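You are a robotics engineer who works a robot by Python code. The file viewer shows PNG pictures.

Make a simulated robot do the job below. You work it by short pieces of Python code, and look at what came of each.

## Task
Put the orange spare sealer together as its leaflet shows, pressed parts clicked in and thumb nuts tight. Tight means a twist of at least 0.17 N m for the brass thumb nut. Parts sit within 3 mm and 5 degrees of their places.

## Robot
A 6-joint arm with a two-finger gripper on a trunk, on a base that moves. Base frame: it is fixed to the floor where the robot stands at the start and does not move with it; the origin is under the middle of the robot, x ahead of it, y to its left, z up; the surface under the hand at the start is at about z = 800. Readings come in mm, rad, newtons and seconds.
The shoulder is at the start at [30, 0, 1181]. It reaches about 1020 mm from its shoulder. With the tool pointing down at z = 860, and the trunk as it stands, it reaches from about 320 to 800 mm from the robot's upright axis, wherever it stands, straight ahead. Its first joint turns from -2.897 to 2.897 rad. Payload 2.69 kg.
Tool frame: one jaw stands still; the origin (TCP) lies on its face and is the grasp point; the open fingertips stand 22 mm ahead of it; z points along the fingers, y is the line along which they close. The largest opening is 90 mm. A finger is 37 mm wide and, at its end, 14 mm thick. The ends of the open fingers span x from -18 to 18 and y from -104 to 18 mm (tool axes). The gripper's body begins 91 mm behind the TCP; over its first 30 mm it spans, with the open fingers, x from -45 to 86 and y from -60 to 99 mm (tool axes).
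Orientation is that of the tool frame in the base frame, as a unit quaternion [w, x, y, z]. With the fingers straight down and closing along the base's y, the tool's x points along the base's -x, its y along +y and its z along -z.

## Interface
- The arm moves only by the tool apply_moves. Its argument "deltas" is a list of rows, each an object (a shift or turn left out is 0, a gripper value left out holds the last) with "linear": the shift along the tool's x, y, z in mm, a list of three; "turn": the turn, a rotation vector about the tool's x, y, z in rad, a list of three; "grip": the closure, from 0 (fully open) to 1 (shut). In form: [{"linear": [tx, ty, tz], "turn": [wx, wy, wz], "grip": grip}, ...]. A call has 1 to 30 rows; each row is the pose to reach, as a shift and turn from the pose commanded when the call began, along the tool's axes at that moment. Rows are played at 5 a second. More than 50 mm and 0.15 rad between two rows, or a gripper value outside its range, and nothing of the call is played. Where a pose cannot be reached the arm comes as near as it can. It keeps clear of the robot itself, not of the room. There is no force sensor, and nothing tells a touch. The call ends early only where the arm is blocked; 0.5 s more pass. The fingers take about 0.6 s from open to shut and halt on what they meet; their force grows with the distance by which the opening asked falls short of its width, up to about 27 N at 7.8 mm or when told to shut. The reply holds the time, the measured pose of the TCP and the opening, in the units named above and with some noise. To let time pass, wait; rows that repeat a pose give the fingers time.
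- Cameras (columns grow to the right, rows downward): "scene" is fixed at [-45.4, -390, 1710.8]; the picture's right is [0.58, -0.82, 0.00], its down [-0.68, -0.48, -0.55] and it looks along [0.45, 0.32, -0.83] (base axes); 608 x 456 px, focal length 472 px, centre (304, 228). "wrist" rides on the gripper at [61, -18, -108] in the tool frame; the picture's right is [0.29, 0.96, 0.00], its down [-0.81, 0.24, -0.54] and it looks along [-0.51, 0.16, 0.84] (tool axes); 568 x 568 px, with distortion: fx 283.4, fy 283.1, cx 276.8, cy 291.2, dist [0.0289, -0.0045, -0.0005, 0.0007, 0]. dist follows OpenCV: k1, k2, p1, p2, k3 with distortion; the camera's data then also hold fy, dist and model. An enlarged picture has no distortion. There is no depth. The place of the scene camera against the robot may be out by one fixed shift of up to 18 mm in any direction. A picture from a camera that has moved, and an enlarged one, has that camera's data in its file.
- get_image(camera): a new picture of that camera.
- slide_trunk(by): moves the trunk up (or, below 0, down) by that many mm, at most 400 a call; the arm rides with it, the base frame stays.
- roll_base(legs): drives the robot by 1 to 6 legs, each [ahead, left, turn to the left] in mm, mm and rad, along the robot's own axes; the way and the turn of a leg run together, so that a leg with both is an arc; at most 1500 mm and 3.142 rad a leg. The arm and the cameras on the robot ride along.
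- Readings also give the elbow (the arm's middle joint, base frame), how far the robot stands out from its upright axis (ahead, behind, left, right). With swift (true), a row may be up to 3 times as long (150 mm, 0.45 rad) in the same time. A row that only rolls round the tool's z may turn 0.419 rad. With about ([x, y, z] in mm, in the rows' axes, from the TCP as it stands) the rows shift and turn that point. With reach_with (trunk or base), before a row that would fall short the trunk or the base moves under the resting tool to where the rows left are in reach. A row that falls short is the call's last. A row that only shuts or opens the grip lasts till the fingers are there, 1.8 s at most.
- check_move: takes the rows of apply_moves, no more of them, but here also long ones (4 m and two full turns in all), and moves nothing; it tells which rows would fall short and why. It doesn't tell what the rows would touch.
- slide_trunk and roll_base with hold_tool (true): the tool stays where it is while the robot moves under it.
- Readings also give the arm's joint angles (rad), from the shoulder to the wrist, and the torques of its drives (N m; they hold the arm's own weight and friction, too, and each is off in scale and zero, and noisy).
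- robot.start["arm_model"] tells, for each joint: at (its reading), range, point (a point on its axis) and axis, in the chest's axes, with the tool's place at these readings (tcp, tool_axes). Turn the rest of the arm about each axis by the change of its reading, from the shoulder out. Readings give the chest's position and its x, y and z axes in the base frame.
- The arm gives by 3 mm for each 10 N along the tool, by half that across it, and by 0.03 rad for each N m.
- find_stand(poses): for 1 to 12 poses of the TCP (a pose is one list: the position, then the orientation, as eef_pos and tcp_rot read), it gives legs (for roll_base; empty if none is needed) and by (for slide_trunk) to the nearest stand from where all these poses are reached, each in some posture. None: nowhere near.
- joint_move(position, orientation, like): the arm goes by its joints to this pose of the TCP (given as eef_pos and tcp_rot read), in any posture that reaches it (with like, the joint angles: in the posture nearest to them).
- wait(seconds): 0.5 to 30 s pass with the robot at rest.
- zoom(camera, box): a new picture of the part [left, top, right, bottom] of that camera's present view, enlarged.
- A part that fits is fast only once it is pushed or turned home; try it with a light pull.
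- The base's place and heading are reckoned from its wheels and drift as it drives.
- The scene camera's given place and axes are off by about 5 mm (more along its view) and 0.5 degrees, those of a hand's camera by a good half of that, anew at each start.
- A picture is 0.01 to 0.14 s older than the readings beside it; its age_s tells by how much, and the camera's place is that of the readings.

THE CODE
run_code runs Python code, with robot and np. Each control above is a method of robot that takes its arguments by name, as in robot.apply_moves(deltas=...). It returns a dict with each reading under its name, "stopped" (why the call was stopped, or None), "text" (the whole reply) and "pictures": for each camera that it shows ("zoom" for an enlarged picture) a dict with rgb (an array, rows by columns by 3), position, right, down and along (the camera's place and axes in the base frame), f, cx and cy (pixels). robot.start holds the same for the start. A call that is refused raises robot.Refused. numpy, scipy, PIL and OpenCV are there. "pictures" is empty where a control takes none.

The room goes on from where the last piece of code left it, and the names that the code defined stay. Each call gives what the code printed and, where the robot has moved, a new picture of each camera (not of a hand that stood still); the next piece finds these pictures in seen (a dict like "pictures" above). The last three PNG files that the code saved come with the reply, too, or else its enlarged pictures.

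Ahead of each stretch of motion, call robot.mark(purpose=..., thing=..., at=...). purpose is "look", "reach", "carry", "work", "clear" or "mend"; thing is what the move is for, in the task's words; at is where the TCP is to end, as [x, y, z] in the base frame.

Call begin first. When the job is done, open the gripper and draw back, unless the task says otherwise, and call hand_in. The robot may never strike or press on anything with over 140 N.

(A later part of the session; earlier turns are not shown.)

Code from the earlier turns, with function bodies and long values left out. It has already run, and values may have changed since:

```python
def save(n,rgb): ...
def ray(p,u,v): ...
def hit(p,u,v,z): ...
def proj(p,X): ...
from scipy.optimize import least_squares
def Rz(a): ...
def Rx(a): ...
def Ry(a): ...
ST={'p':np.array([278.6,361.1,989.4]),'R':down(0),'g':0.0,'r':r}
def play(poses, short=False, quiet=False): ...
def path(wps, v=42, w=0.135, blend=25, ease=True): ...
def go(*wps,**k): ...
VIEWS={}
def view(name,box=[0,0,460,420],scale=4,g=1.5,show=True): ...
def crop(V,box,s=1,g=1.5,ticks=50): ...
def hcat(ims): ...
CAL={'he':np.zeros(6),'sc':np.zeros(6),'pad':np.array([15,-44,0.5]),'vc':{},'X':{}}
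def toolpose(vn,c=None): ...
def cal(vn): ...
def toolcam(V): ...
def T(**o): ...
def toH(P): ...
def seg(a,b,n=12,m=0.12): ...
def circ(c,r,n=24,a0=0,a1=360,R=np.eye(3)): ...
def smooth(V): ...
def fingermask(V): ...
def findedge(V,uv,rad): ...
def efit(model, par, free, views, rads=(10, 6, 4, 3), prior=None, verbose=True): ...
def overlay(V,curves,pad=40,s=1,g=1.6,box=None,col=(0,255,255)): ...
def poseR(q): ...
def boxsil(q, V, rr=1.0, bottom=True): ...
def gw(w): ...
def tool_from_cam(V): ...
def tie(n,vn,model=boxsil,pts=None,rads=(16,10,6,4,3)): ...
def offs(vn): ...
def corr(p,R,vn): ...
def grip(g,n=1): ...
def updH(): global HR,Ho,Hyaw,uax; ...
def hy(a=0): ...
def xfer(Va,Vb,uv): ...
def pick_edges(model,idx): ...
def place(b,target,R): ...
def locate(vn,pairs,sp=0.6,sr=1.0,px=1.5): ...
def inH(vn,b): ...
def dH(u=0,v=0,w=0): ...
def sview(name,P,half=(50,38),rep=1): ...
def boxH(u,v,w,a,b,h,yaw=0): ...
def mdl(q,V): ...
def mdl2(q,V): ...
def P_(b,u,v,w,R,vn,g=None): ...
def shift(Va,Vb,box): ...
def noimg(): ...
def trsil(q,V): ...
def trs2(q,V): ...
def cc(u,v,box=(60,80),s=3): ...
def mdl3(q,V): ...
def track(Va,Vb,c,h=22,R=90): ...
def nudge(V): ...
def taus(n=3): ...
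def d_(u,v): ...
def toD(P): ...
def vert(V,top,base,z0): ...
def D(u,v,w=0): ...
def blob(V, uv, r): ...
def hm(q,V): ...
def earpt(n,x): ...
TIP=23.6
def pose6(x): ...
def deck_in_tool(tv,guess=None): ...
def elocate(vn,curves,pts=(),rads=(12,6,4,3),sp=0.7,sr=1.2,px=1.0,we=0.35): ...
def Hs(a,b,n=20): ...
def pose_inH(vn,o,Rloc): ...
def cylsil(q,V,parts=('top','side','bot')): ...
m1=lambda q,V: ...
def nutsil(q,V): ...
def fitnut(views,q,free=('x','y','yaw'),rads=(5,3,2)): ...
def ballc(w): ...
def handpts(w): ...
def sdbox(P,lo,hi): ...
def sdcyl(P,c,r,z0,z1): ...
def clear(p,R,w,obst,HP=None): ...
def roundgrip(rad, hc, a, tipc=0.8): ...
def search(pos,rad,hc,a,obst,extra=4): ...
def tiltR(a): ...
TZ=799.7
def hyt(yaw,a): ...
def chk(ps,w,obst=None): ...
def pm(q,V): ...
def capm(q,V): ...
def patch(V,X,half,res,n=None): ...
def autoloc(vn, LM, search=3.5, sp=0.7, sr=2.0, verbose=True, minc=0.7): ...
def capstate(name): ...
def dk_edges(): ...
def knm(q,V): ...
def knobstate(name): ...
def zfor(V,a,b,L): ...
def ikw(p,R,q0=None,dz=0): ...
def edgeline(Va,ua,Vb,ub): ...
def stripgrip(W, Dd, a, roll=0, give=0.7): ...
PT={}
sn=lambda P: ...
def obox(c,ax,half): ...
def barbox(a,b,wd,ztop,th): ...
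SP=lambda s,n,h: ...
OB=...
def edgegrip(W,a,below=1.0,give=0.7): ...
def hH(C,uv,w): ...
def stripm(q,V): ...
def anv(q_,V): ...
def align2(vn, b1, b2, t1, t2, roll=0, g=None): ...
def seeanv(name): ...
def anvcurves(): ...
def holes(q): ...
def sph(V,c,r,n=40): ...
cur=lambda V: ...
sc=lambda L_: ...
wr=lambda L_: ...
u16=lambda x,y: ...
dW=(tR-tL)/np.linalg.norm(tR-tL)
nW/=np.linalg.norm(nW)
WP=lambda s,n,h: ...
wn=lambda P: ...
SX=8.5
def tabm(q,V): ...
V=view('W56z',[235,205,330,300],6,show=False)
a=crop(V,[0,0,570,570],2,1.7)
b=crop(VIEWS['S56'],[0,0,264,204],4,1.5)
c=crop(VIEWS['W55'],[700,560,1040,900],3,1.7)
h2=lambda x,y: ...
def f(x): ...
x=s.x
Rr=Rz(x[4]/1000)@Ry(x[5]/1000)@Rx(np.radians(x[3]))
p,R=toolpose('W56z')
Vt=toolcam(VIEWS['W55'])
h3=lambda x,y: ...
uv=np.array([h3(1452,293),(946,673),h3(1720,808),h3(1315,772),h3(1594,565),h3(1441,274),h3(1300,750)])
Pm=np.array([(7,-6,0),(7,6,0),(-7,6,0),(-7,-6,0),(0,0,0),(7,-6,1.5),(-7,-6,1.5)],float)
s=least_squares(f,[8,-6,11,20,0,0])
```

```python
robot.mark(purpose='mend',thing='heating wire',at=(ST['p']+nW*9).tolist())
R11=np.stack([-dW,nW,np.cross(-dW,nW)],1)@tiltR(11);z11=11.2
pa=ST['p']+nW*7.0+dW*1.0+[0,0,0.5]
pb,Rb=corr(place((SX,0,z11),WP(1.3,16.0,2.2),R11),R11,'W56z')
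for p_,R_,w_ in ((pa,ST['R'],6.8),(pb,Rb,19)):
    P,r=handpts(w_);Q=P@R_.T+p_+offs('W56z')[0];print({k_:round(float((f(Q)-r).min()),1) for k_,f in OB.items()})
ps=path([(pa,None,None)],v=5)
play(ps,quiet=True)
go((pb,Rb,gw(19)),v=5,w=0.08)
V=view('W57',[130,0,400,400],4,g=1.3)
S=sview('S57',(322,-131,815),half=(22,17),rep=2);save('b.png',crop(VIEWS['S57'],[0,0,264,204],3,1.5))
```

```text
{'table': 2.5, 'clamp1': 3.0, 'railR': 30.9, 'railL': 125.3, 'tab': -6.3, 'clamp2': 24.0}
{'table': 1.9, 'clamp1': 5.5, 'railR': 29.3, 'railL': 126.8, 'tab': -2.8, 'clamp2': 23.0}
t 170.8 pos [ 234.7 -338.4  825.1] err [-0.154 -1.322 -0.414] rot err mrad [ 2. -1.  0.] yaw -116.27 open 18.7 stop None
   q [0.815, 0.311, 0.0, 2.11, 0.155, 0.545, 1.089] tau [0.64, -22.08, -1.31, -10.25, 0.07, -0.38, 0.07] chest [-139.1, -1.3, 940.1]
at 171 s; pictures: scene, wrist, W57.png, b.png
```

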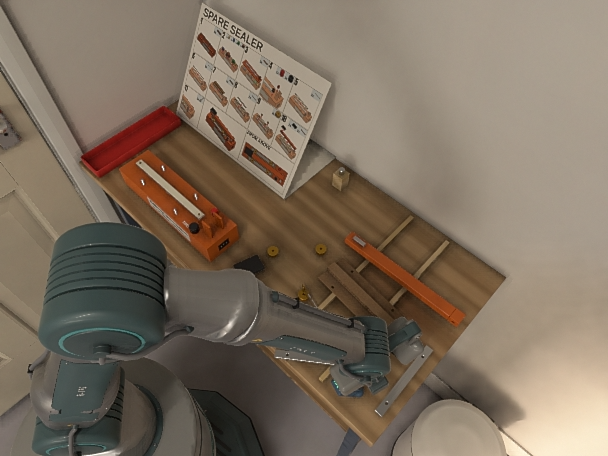

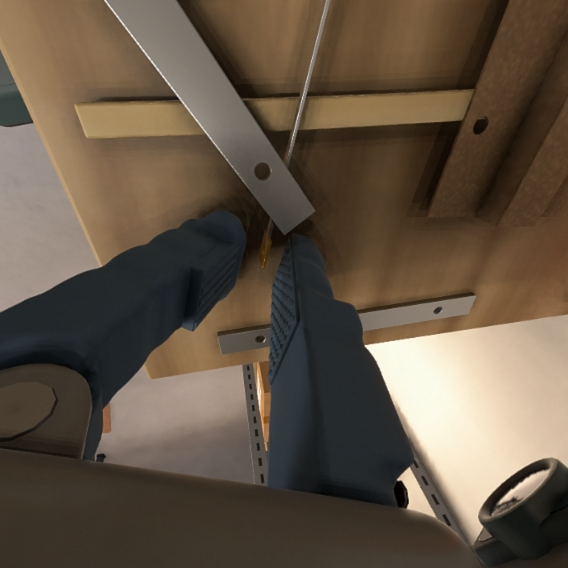

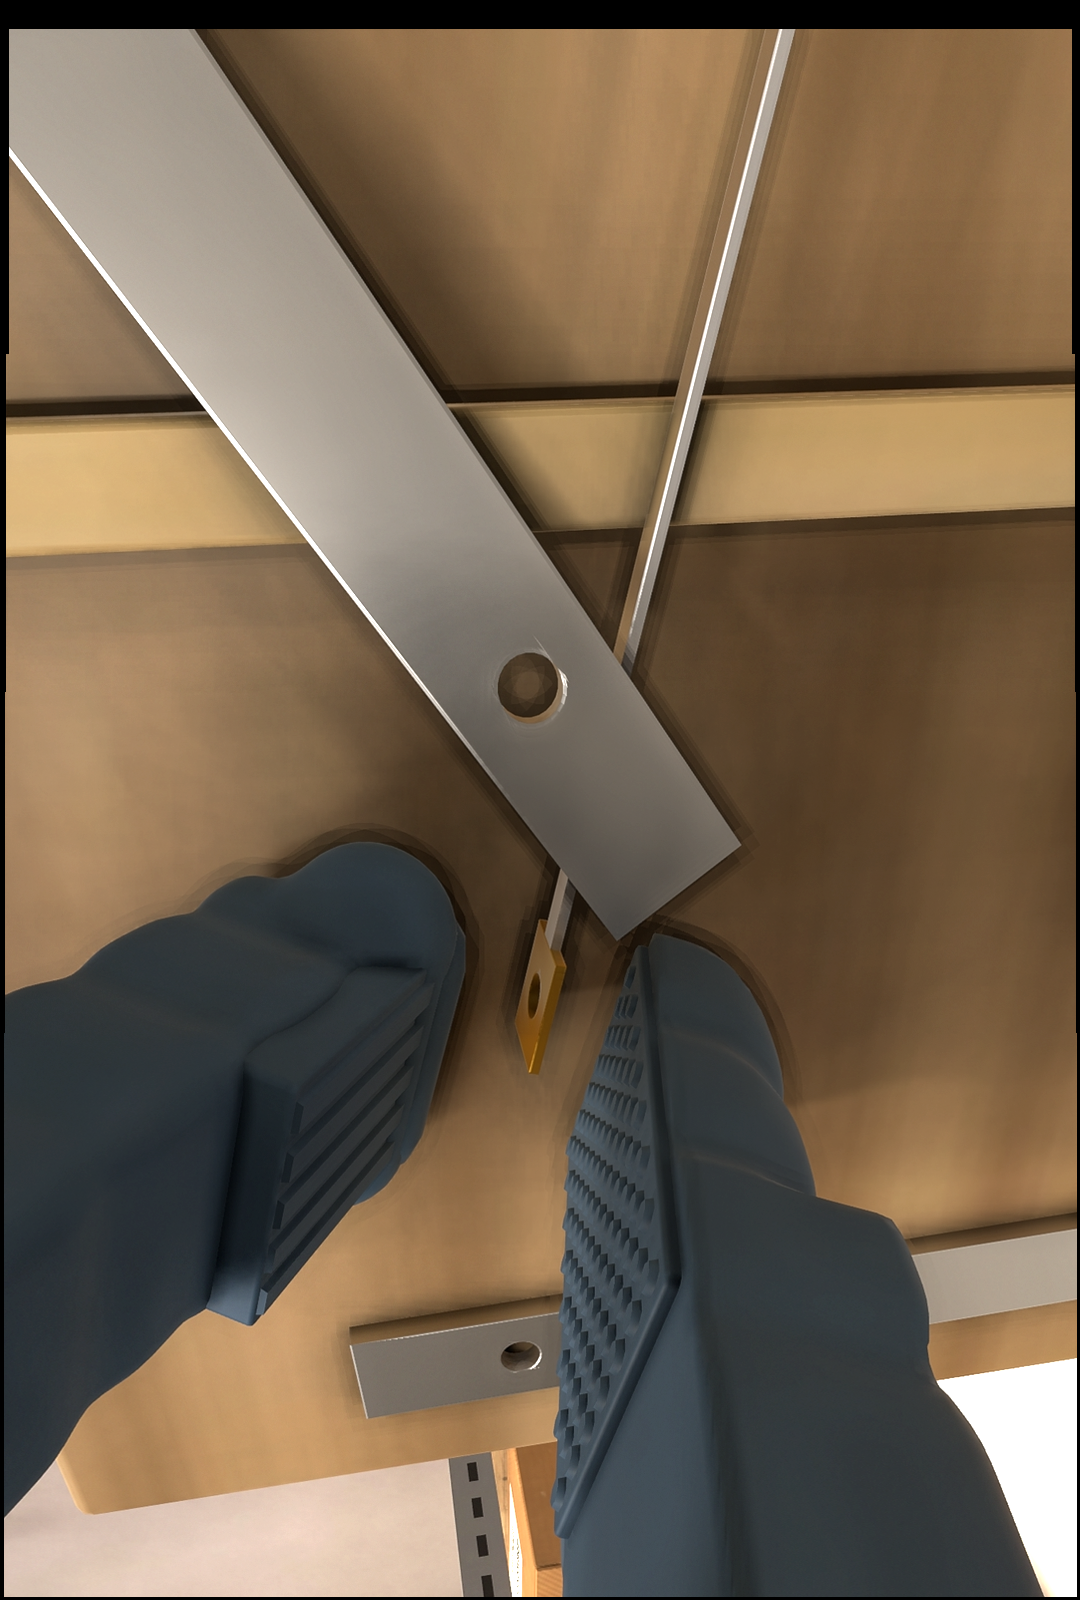

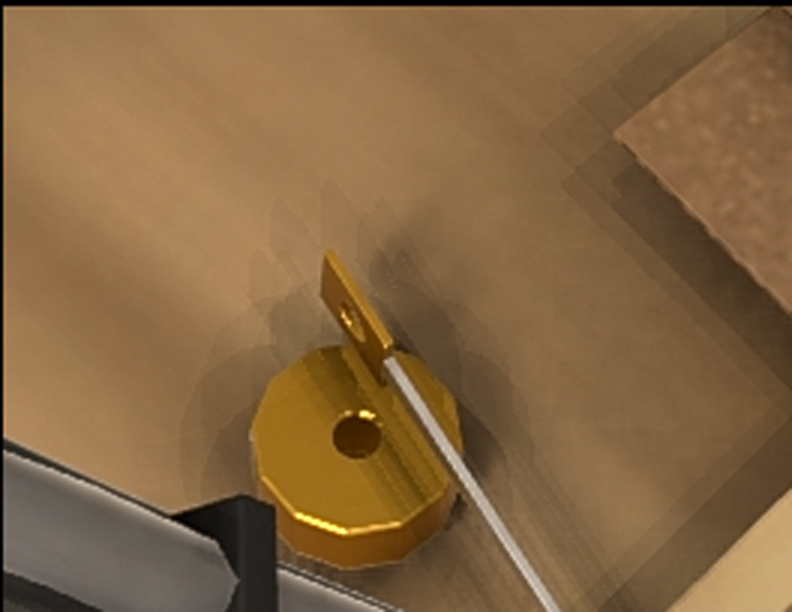

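```python
V=view('W57z',[225,205,320,300],6,show=False);save('a.png',crop(V,[0,0,570,570],2,1.7))
C=cal('W57');S=cal('S57');h3=lambda x,y:((x+.5)/3-.5,(y+.5)/3-.5)
n_=np.cross(ray(C,787,30),ray(C,627,665));n_/=np.linalg.norm(n_)
o=S['position']+[0,0,2];d=ray(S,*h3(350,321));P=o+d*((C['position']-o)@n_)/(d@n_)-[0,0,2];print('left tab',P,wn(P),'cond',d@n_)
for z in (817,819,821,823,825):
    P=hit(S,*h3(350,321),z);Q=hit(C,688,465,815.7)-[0,0,2];e=(Q-P)/np.linalg.norm(Q-P);print(z,wn(P),wn(Q),wn(P+214*e),(P+214*e)[2].round(1),proj(cal('W57z'),P+214*e+[0,0,6])*2)
print(offs('W57')[0])
```

```text
left tab [ 308.805 -133.981  837.313] [-206.1  -10.6   22.7] cond 0.0069955438866588174
817 [-214.5   -5.8    2.3] [-53.7   3.7   1.1] [-0.9  6.8  0.7] 812.6 [544.293 569.865]
819 [-213.7   -6.3    4.3] [-53.7   3.7   1.1] [-0.2  7.   0. ] 811.9 [541.23  580.207]
821 [-212.9   -6.7    6.3] [-53.7   3.7   1.1] [ 0.5  7.2 -0.7] 811.2 [538.494 589.23 ]
823 [-212.    -7.2    8.3] [-53.7   3.7   1.1] [ 1.2  7.4 -1.4] 810.5 [536.082 596.953]
825 [-211.2   -7.7   10.3] [-53.7   3.7   1.1] [ 1.9  7.7 -2.2] 809.7 [533.99  603.397]
[ 0.008 -1.639 -0.255]
at 171 s; pictures: a.png
```

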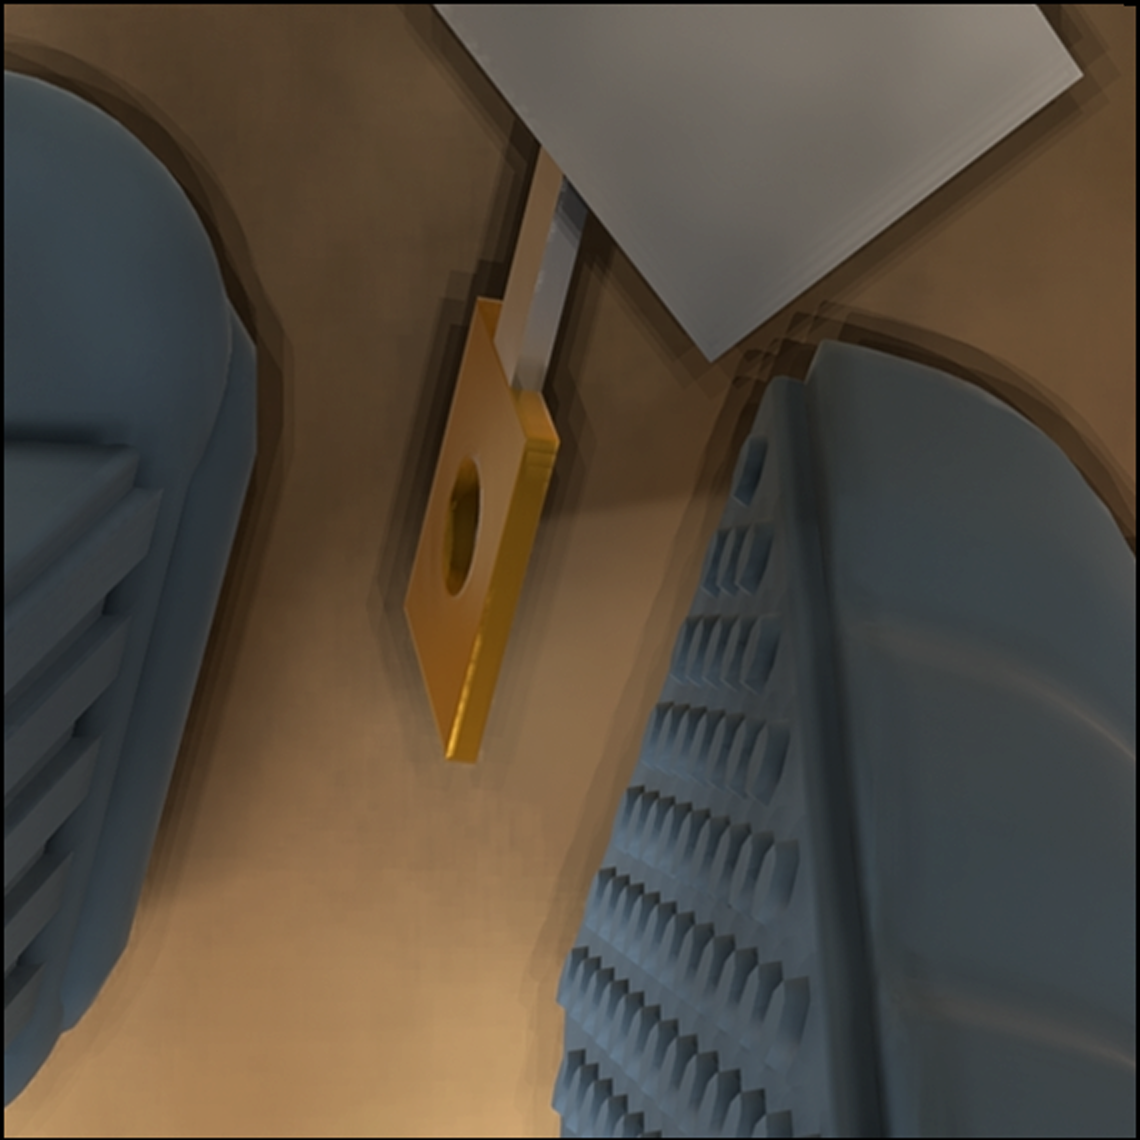

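```python
C=cal('W57')
cs=[(PT['k3'],(618,940)),(PT['kR'],(532,689)),(PT['k2h'],(521,1356))]
locate('W57',cs,sp=0.7,sr=1);CAL['vc']['W57z']=CAL['vc']['W57']
Vt=toolcam(VIEWS['W57z'])
uv=np.array([h2(478,297),h2(527,443),h2(447,759),h2(404,605),h2(462,526),h2(559,441),h2(476,763)])
Pm=np.array([(7,-6,0),(7,6,0),(-7,6,0),(-7,-6,0),(0,0,0),(7,6,1.5),(-7,6,1.5)],float)
def f(x):
    Rr=Rz(x[4]/1000)@Ry(x[5]/1000)@Rx(np.radians(x[3]));return np.r_[(proj(Vt,x[:3]+Pm@Rr.T)-uv).ravel(),(x[4]+60)/30,(x[5]-20)/15]
s=least_squares(f,[8,-8,11,-79,-50,0]);print(s.x.round(2),s.fun.round(1));x=s.x;Rr=Rz(x[4]/1000)@Ry(x[5]/1000)@Rx(np.radians(x[3]))
p,R=toolpose('W57z')
for P in Pm: print((x[:3]+Rr@P).round(1),wn(p+R@(x[:3]+Rr@P)))
print('tip',wn(p+R@[0,0,TIP]),(p+R@[0,0,TIP])[2]-TZ,offs('W57z')[0])
C=cal('W57')
for uv_ in [(787,30),(682,465),(627,665),(566,880),(548,1020)]: print([wn(hit(C,*uv_,z)) for z in (814,816,818)])
```

```text
view corr [ 0.769  0.581 -0.272  0.029 -0.06   0.044] res px [-1.   0.5  0.6 -0.5  0.7 -0.4]
[  8.68 -10.7   13.31 -78.73 -51.26  43.06] [-0.2  0.7 -1.5 -2.2 -2.  -0.3  0.3 -0.1 -0.8  0.5  2.   1.6  2.1 -0.1  0.3  1.5]
[ 15.9 -12.2  18.9] [-6.3  5.5 -7.7]
[15.5 -9.9  7.1] [-5.9  5.6  4.3]
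[ 1.5 -9.2  7.7] [8.1 6.4 3.8]
[  1.9 -11.5  19.5] [ 7.7  6.3 -8.2]
[  8.7 -10.7  13.3] [ 0.9  6.  -1.9]
[15.6 -8.4  7.4] [-6.   7.1  4.3]
[ 1.6 -7.7  8. ] [8.  7.9 3.8]
tip [ 9.5 18.5 -9.9] 2.140336376433538 [ 0.776 -1.058 -0.527]
[array([-83.5,   2.2,   1. ]), array([-83. ,   1.7,   3. ]), array([-82.5,   1.2,   5. ])]
[array([-54.4,   4. ,   1.4]), array([-54.4,   3.4,   3.4]), array([-54.4,   2.9,   5.4])]
[array([-37.2,   4.3,   1.6]), array([-37.4,   3.8,   3.6]), array([-37.7,   3.2,   5.6])]
[array([-14.9,   4.6,   1.9]), array([-15.6,   4.1,   3.9]), array([-16.2,   3.5,   5.9])]
[array([1.7, 7.4, 2.1]), array([0.8, 6.8, 4.1]), array([-0.2,  6.2,  6.1])]
at 171 s; pictures: none, as the robot has not moved
```

```python
robot.mark(purpose='mend',thing='heating wire',at=(ST['p']+[0,0,-1.3]).tolist())
pa=ST['p']+[0,0,-1.3]
play([(pa,ST['R'],ST['g'])],quiet=True)
play([(pa,ST['R'],gw(3.5))],short=True)
V=view('W58',[200,150,340,320],6,g=1.5)
S=sview('S58',(322,-131,815),half=(22,17),rep=2);save('b.png',crop(VIEWS['S58'],[0,0,264,204],3,1.5))
```

```text
t 172.0 pos [ 235.  -337.3  823.8] err [ 0.146 -0.222 -0.414] rot err mrad [ 1. -3. -4.] yaw -116.53 open 3.7 stop None
at 172 s; pictures: scene, wrist, W58.png, b.png
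```

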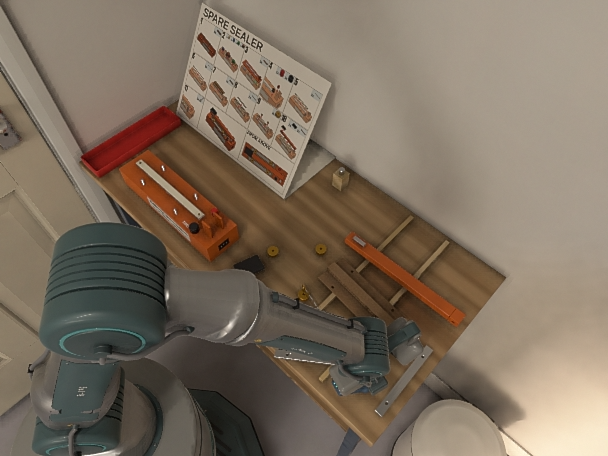

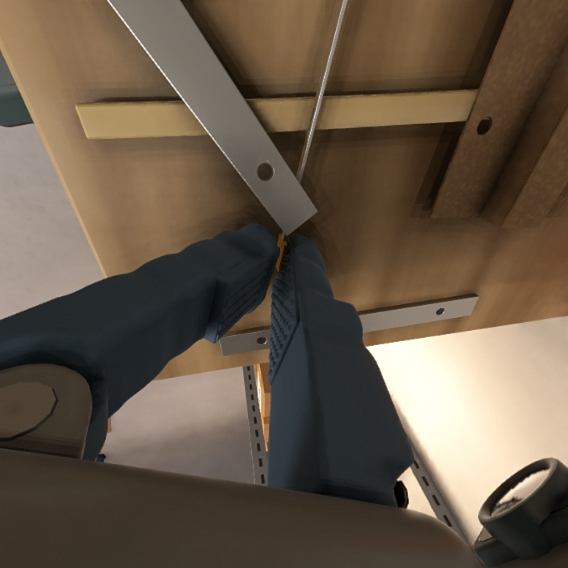

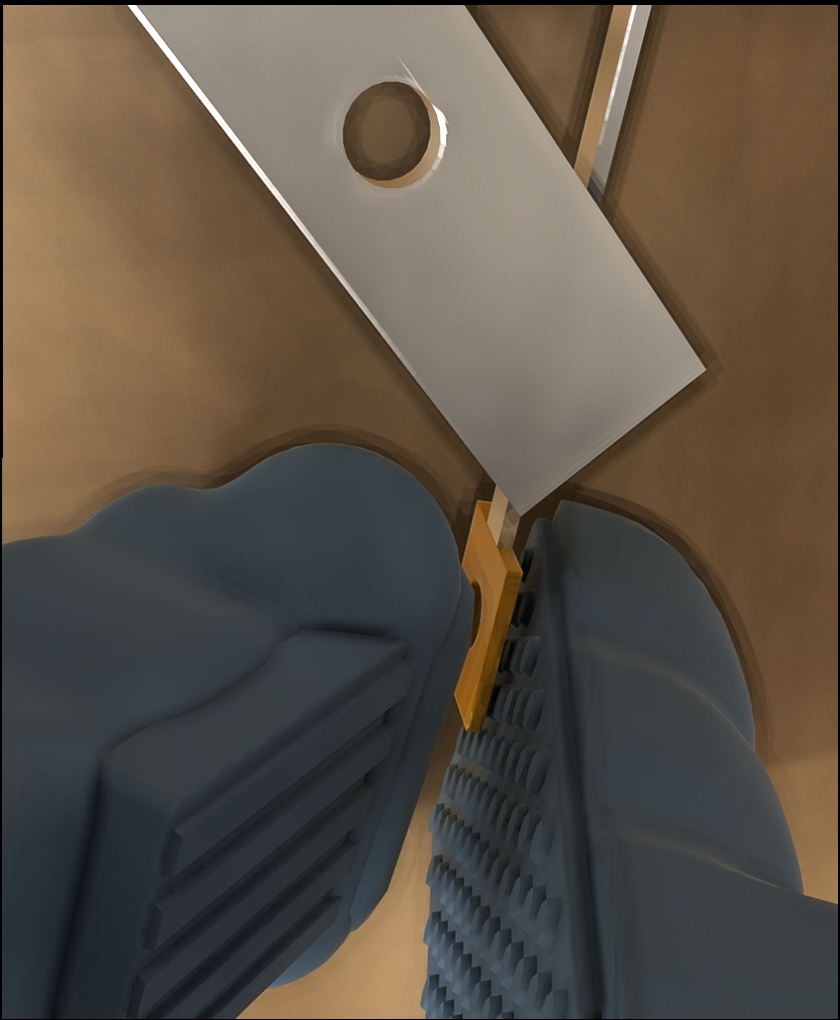

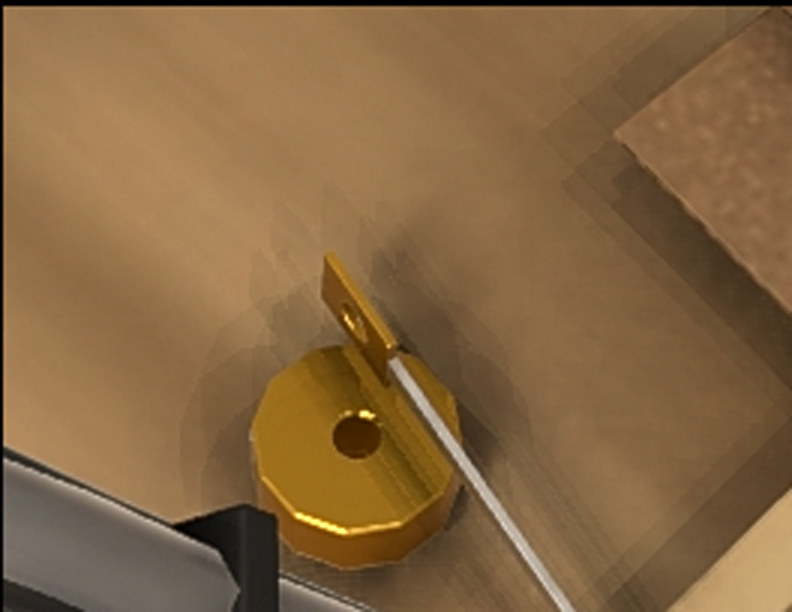

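```python
cs=[(PT['k3'],(521,516)),(PT['kR'],(395,135))]
locate('W58',cs,sp=0.7,sr=0.7,px=2)
Vt=toolcam(VIEWS['W58'])
uv=np.array([(478,501),(506,573),(466,731),(522,573),(481,732)],float)
Pm=np.array([(7,-6,0),(7,6,0),(-7,6,0),(7,6,1.5),(-7,6,1.5)],float)
def f(x):
    Rr=Rz(x[4]/1000)@Ry(x[5]/1000)@Rx(np.radians(x[3]));return np.r_[(proj(Vt,x[:3]+Pm@Rr.T)-uv).ravel(),(x[4]+80)/30,(x[5]-40)/15,(x[2]-12)/1]
s=least_squares(f,[8,-3,11,-79,-50,0]);print(s.x.round(2),s.fun.round(1));x=s.x;Rr=Rz(x[4]/1000)@Ry(x[5]/1000)@Rx(np.radians(x[3]))
p,R=toolpose('W58')
for P in Pm: print((x[:3]+Rr@P).round(1),wn(p+R@(x[:3]+Rr@P)))
print('tip',wn(p+R@[0,0,TIP]),(p+R@[0,0,TIP])[2]-TZ,offs('W58')[0])
OB.pop('tab',None)
Rp=ST['R'];dO=offs('W58')[0]
def endface(s_,n_,z_):
    P=WP(s_,n_,0);P[2]=z_;return place((0,7,TIP),P,Rp)-dO
n0=wn(p+R@(x[:3]+Rr@[0,6,0]))[1]
wps=[(ST['p']+nW*0.9,None,None),(ST['p']+nW*0.9-Rp[:,2]*19.5,None,None),(endface(9.5,n0,820.5),None,None),(endface(9.5,n0,811.3),None,None)]
for ang in (10,25,40,52):
    a_=np.radians(ang);wps.append((endface(9.5+ang/15,n0+1.5+12.1*np.sin(a_),811.3-12+12.1*np.cos(a_)+ang/60),None,None))
wps.append((wps[-1][0]+[0,0,14],None,None))
for p_,_,_ in wps:
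    P,r=handpts(3.7);Q=P@Rp.T+p_+dO;print(wn(p_+dO+Rp@[0,7,TIP]),{k_:round(float((f(Q)-r).min()),1) for k_,f in OB.items()})
```

```text
view corr [-0.362 -0.174 -0.089 -0.002  0.003  0.025] res px [ 0.1 -0.3 -0.3  0.3]
[  9.17  -3.35  12.87 -80.03 -83.7   46.57] [-0.2  0.  -1.6 -1.3 -1.7 -0.3  1.8  1.1  1.7  0.5 -0.1  0.4  0.9]
[16.3 -5.  18.4] [-6.4 11.7 -7.1]
[16.  -2.9  6.6] [-6.1 11.5  4.9]
[ 2.  -1.7  7.3] [ 7.9 12.8  4.5]
[16.1 -1.4  6.9] [-6.2 13.   4.9]
[ 2.2 -0.2  7.6] [ 7.7 14.3  4.5]
tip [  9.9  17.6 -11.2] 0.9164501235803755 [-0.108 -0.998 -0.447]
[ 9.9 25.4 -9.8] {'table': 0.7, 'clamp1': 3.3, 'railR': 34.5, 'railL': 130.8, 'clamp2': 22.7}
[ 9.9 21.6  9.3] {'table': 19.8, 'clamp1': 5.4, 'railR': 38.7, 'railL': 133.9, 'clamp2': 30.4}
[ 9.4 12.1  8.7] {'table': 19.2, 'clamp1': 2.7, 'railR': 35.3, 'railL': 130.0, 'clamp2': 33.1}
[ 9.5 12.1 -0.5] {'table': 10.0, 'clamp1': 2.7, 'railR': 32.0, 'railL': 128.0, 'clamp2': 29.2}
[10.2 15.7 -0.4] {'table': 10.1, 'clamp1': 3.4, 'railR': 33.8, 'railL': 129.9, 'clamp2': 27.4}
[11.2 18.7 -1.1] {'table': 9.4, 'clamp1': 4.3, 'railR': 35.5, 'railL': 131.7, 'clamp2': 25.4}
[12.2 21.4 -2.5] {'table': 8.0, 'clamp1': 5.8, 'railR': 37.0, 'railL': 133.2, 'clamp2': 23.2}
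[13.  23.1 -4.1] {'table': 6.4, 'clamp1': 7.2, 'railR': 37.9, 'railL': 134.2, 'clamp2': 21.5}
[12.8 23.1  9.9] {'table': 20.4, 'clamp1': 8.6, 'railR': 41.9, 'railL': 137.2, 'clamp2': 28.2}
at 172 s; pictures: none, as the robot has not moved
```

```python
robot.mark(purpose='mend',thing='heating wire',at=wps[3][0].tolist())
go(*wps[:4],v=8,blend=2)
V=view('W59',[130,0,400,400],4,g=1.5)
S=sview('S59',(312,-145,825),half=(30,23),rep=2);save('b.png',crop(VIEWS['S59'],[0,0,360,276],2.5,1.5))
```

```text
t 173.7 pos [ 223.7 -331.5  832.8] err [-0.194 -0.151 -0.75 ] rot err mrad [ 1. -3. -4.] yaw -116.53 open 3.7 stop None
   q [0.824, 0.272, 0.0, 2.14, 0.155, 0.553, 1.082] tau [0.5, -20.55, -1.34, -10.01, 0.2, -0.36, 0.07] chest [-139.2, -1.3, 940.1]
at 174 s; pictures: scene, wrist, W59.png, b.png
```

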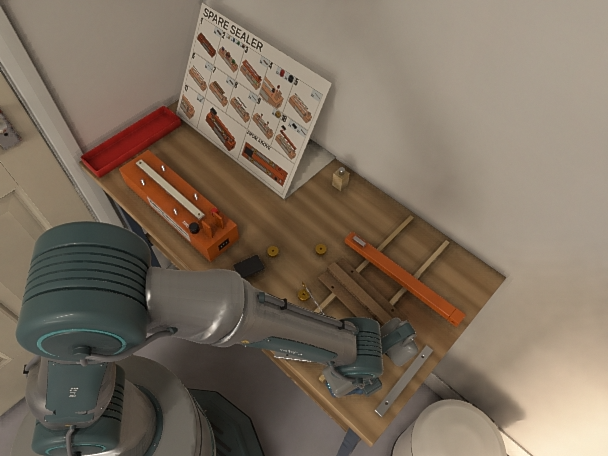

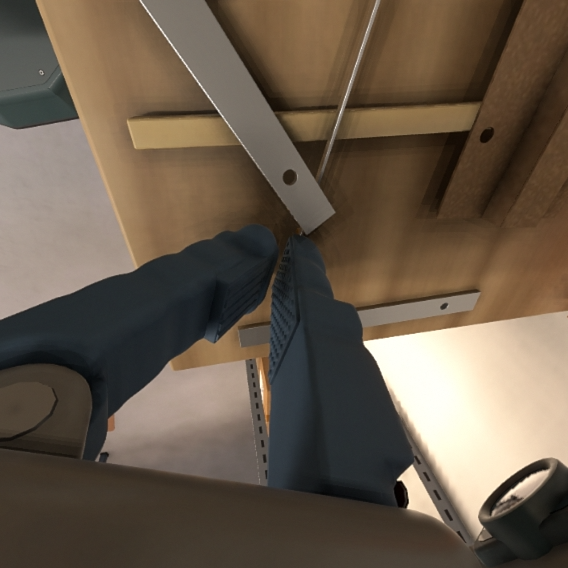

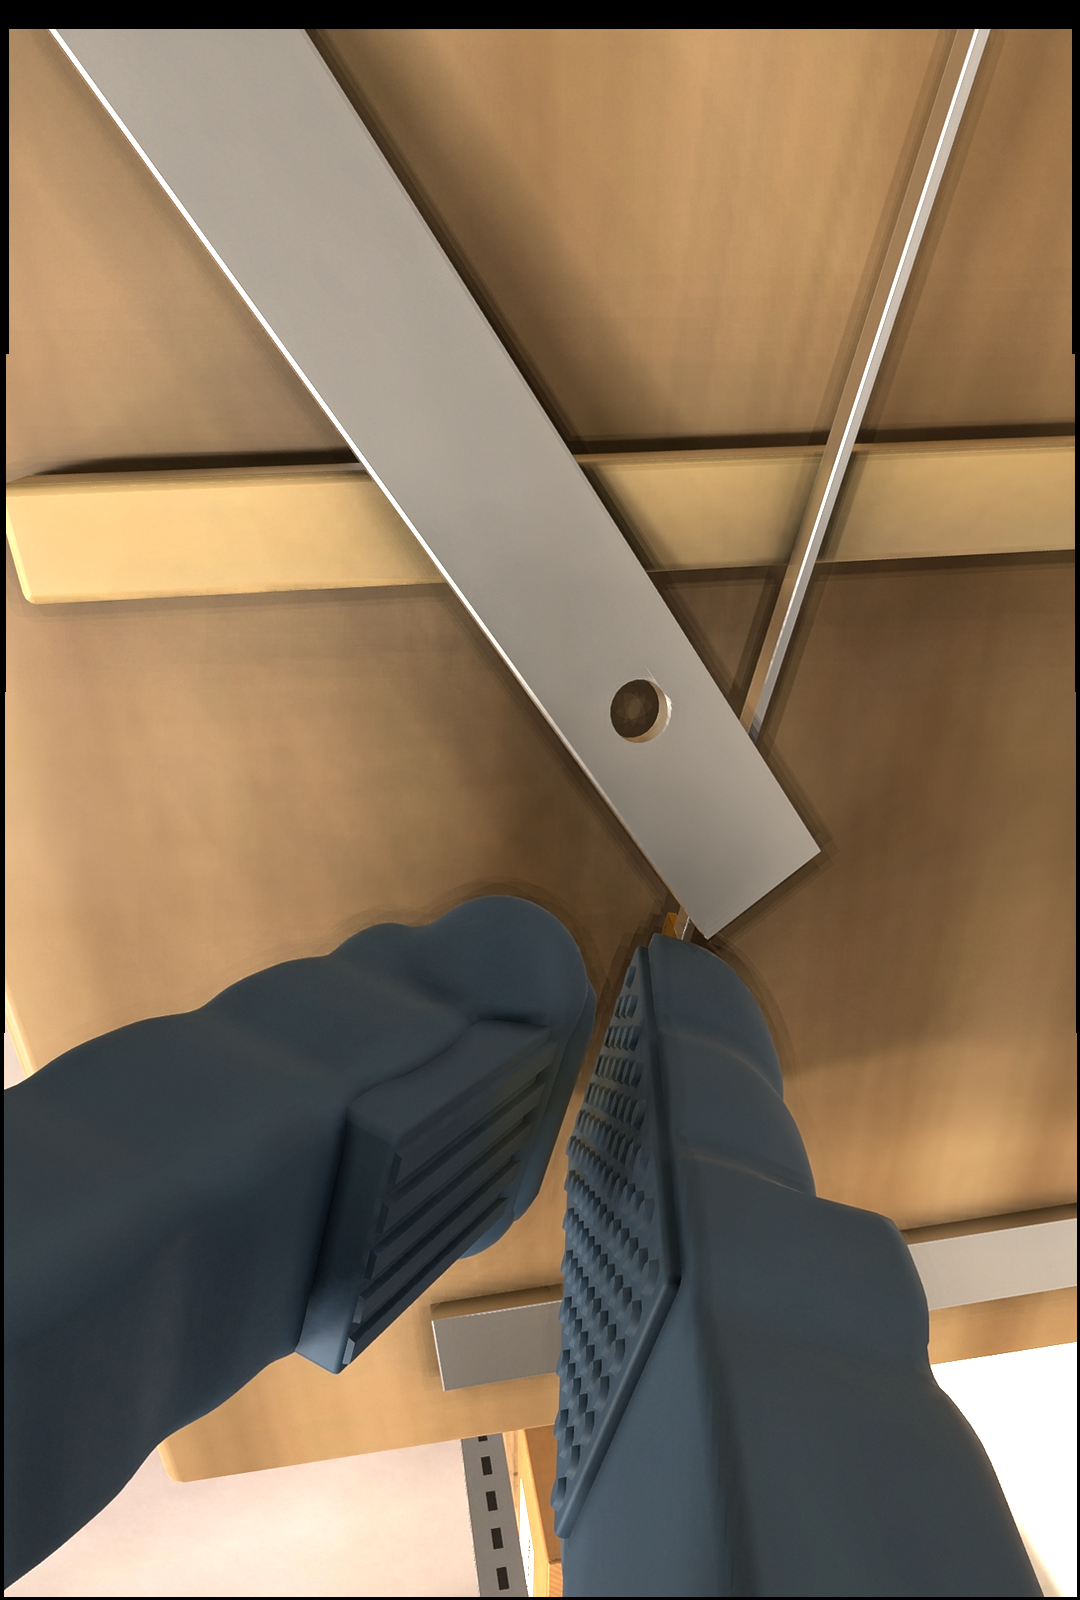

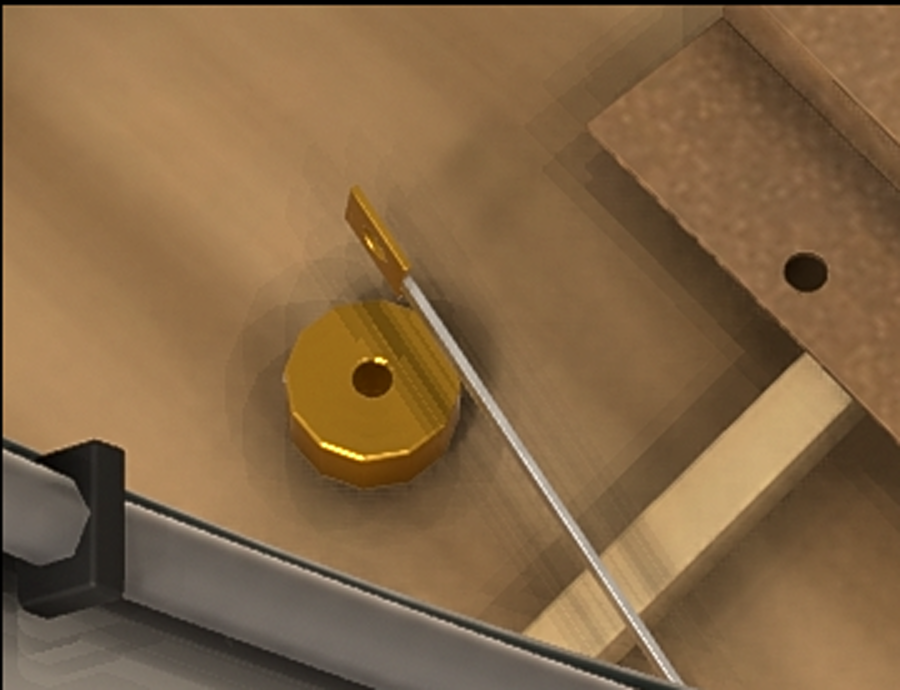

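```python
h25=lambda x,y:((x+.5)/2.5-.5,(y+.5)/2.5-.5)
S=cal('S59');S8=cal('S58')
P8=hit(S8,*h3(353,323),819.2);print('before',wn(P8),P8)
for z in (822,826,830,834,838): print(z,wn(hit(S,*h25(375,244),z)))
C=cal('W59')
for uv_ in [(983,30),(838,490),(756,735),(672,913)]: print([wn(hit(C,*uv_,z)) for z in (800,810,815,820)])
print(offs('W59')[0])
```

```text
before [-213.2   -6.1    4.5] [ 316.122 -129.345  819.2  ]
822 [-217.2   -3.1    7.3]
826 [-215.5   -4.1   11.3]
830 [-213.8   -5.1   15.3]
834 [-212.1   -6.    19.3]
838 [-210.4   -7.    23.3]
[array([-96.5,  12.5, -13.2]), array([-93.5,   8.6,  -3.1]), array([-92. ,   6.7,   1.9]), array([-90.5,   4.8,   6.9])]
[array([-58.5,  14.4, -12.7]), array([-58.2,  10.4,  -2.7]), array([-58. ,   8.4,   2.3]), array([-57.9,   6.4,   7.3])]
[array([-31.6,  15.1, -12.3]), array([-33.2,  11.1,  -2.3]), array([-34.1,   9.1,   2.7]), array([-34.9,   7. ,   7.6])]
[array([ -7.3,  12.5, -12. ]), array([-10.7,   8.6,  -2. ]), array([-12.4,   6.7,   2.9]), array([-14.1,   4.8,   7.9])]
[-0.098  0.029 -0.195]
at 174 s; pictures: none, as the robot has not moved
```

```python
dz=np.array([0,0,-1.9])
w2=[(wps[3][0]+dz,None,None)]+[(p_+dz,None,None) for p_,_,_ in wps[4:8]]
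go(*w2,v=3.5,blend=1)
V=view('W60',[130,0,400,400],4,g=1.5)
S=sview('S60',(312,-145,825),half=(30,23),rep=2);save('b.png',crop(VIEWS['S60'],[0,0,360,276],2.5,1.5))
```

```text
t 175.2 pos [ 233.7 -339.5  826.8] err [ 1.436 -0.168 -1.166] rot err mrad [ 1. -3. -4.] yaw -116.53 open 3.7 stop None
   q [0.822, 0.307, 0.0, 2.108, 0.155, 0.552, 1.084] tau [0.8, -21.63, -1.47, -10.03, 0.23, -0.37, 0.08] chest [-139.1, -1.3, 940.1]
at 175 s; pictures: scene, wrist, W60.png, b.png
```

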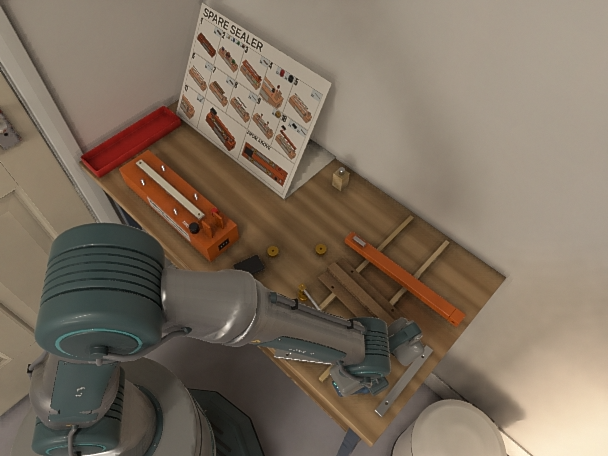

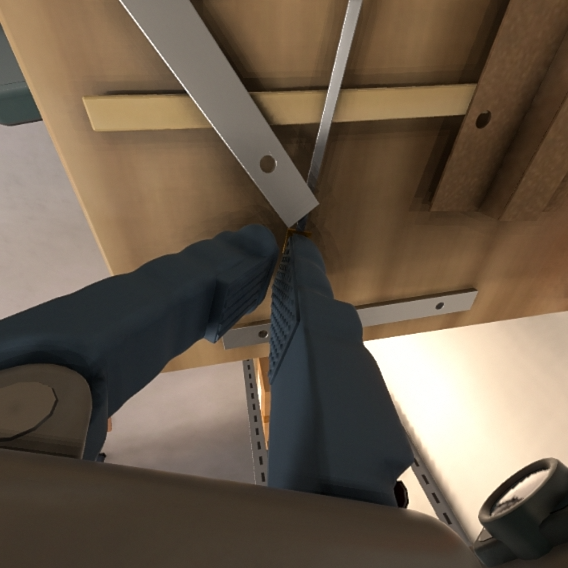

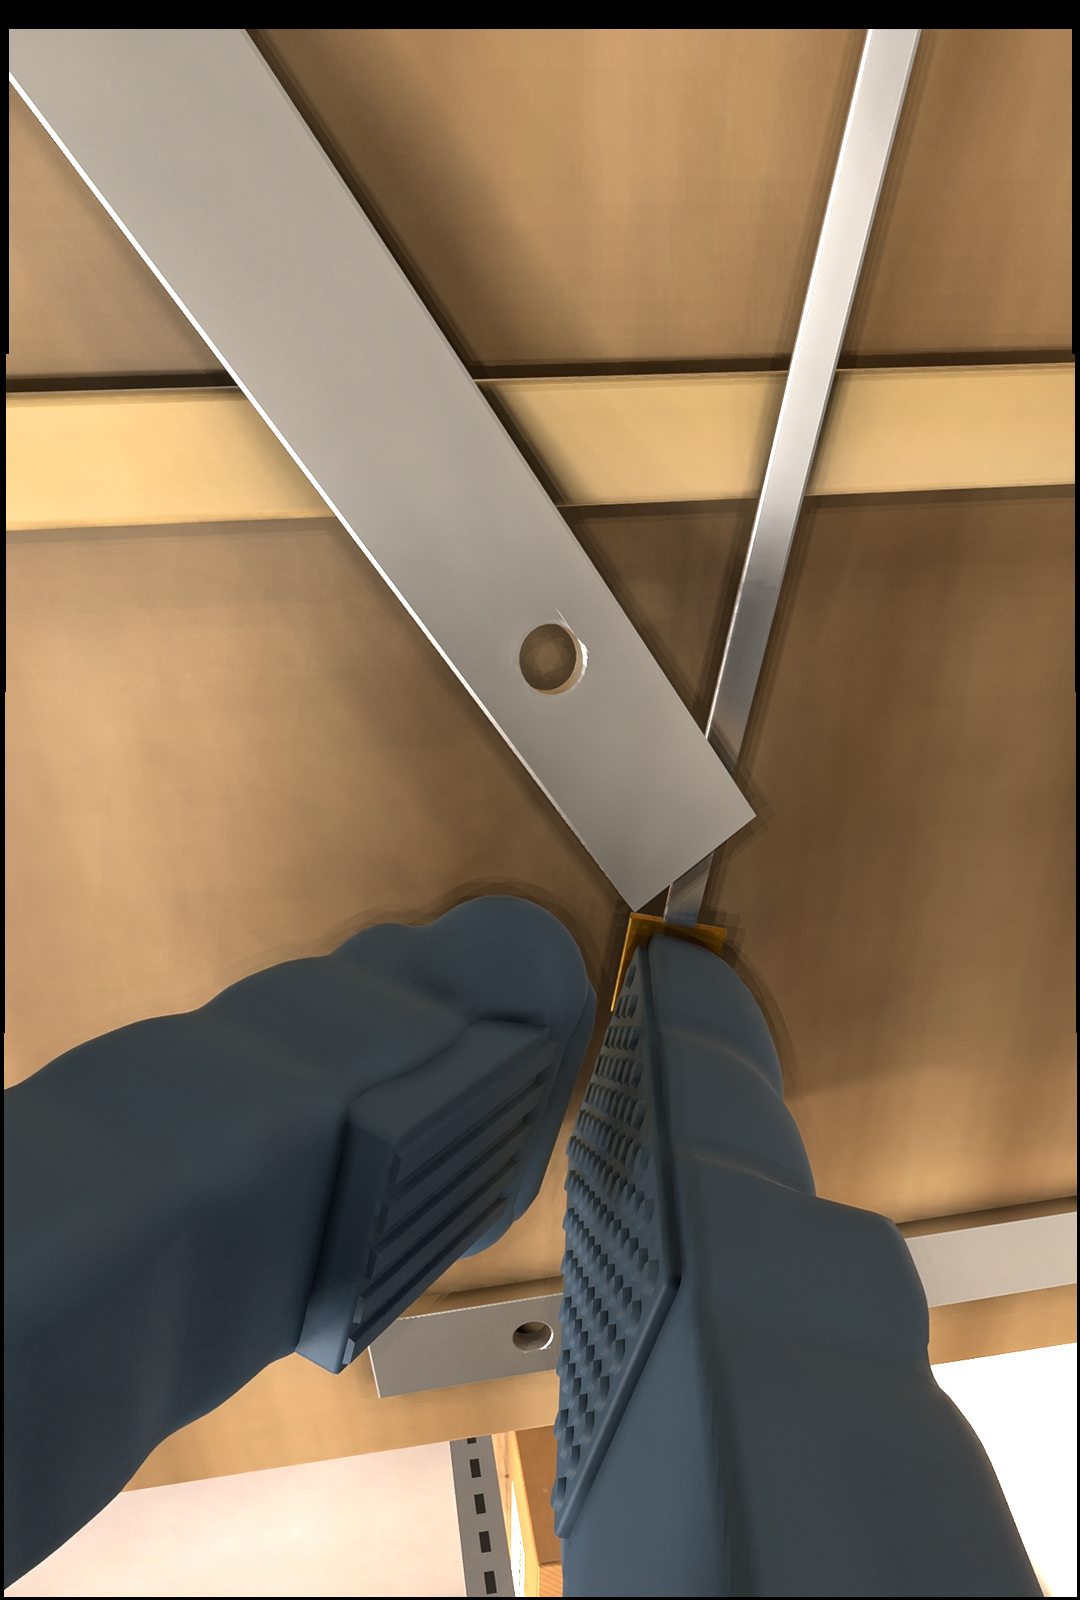

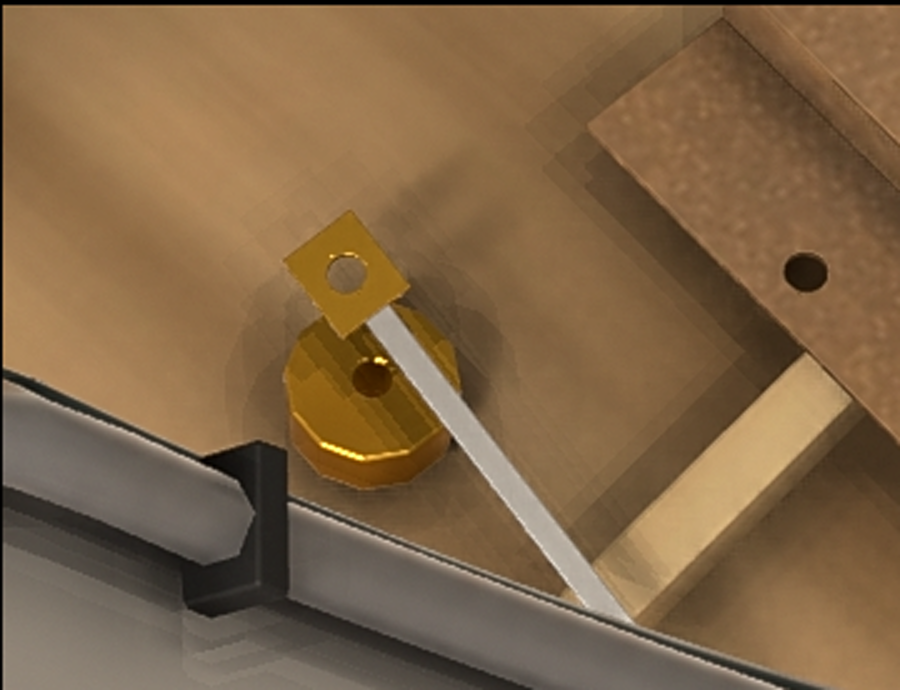

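```python
locate('W60',[(PT['k3'],(634,912)),(PT['kR'],(553,660))],sp=0.7,sr=0.7,px=1.5)
C=cal('W60');S=cal('S60')
a_=hit(C,633,913,805.8);b_=hit(C,726,927,805.8);print(wn(a_),wn(b_),np.linalg.norm(a_-b_))
Lh=hit(S,*h25(347,273),833);mid=(a_+b_)/2;e=(mid-Lh);print(wn(Lh),np.linalg.norm(e))
e[2]=0;e/=np.linalg.norm(e)
tR2=mid+e*7;tR2[2]=812.6;d2=e+[0,0,-0.01];d2/=np.linalg.norm(d2);n2=np.cross([0,0,1],d2);n2/=np.linalg.norm(n2);u2=np.cross(d2,n2);print(wn(tR2),np.degrees(np.arctan2(d2@nW,d2@dW)))
R11=np.stack([-d2,n2,np.cross(-d2,n2)],1)@tiltR(11)
pg=place((SX,0,z11),tR2+6*n2,R11)
for dp,w_ in (((0,0,0),10.3),(n2*1.5,15),(n2*1.5-R11[:,2]*8,15),(n2*2-R11[:,2]*15,15)):
    P,r=handpts(w_);Q=P@R11.T+pg+dp;print({k_:round(float((f(Q)-r).min()),1) for k_,f in OB.items()})
robot.mark(purpose='reach',thing='heating wire',at=pg.tolist())
pa,Ra=corr(pg+n2*2-R11[:,2]*14.5,R11,'W60')
go((ST['p']+[0,0,10],None,None),(pa,Ra,gw(15)),v=5,blend=2)
V=view('W61',[130,0,400,400],4,g=1.5)
S=sview('S61',(312,-145,825),half=(30,23),rep=2);save('b.png',crop(VIEWS['S61'],[0,0,360,276],2.5,1.5))
```

```text
view corr [-0.408  0.476  0.048 -0.004  0.003  0.041] res px [ 0.5  0.3 -0.6 -0.4]
[-6.7 15.1 -6.2] [-7.5 27.2 -6.2] 12.188941907787692
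[-210.4  -11.3   18.3] 207.34271503893063
[-0.3 22.3  0.7] 9.091465726877026
{'table': 0.5, 'clamp1': 1.1, 'railR': 36.5, 'railL': 135.8, 'clamp2': 22.3}
{'table': 0.5, 'clamp1': 3.3, 'railR': 35.9, 'railL': 135.2, 'clamp2': 22.0}
{'table': 8.3, 'clamp1': 3.5, 'railR': 36.6, 'railL': 135.2, 'clamp2': 23.4}
{'table': 15.2, 'clamp1': 5.0, 'railR': 38.3, 'railL': 135.7, 'clamp2': 26.4}
t 177.2 pos [ 248.3 -342.3  837. ] err [ 0.98  -0.537 -1.379] rot err mrad [ 7. -1. -3.] yaw -107.24 open 17.5 stop None
   q [0.813, 0.321, 0.0, 2.047, 0.18, 0.621, 0.916] tau [0.52, -21.52, -1.5, -10.59, 0.2, -0.34, 0.07] chest [-139.0, -1.4, 940.1]
at 177 s; pictures: scene, wrist, W61.png, b.png
```

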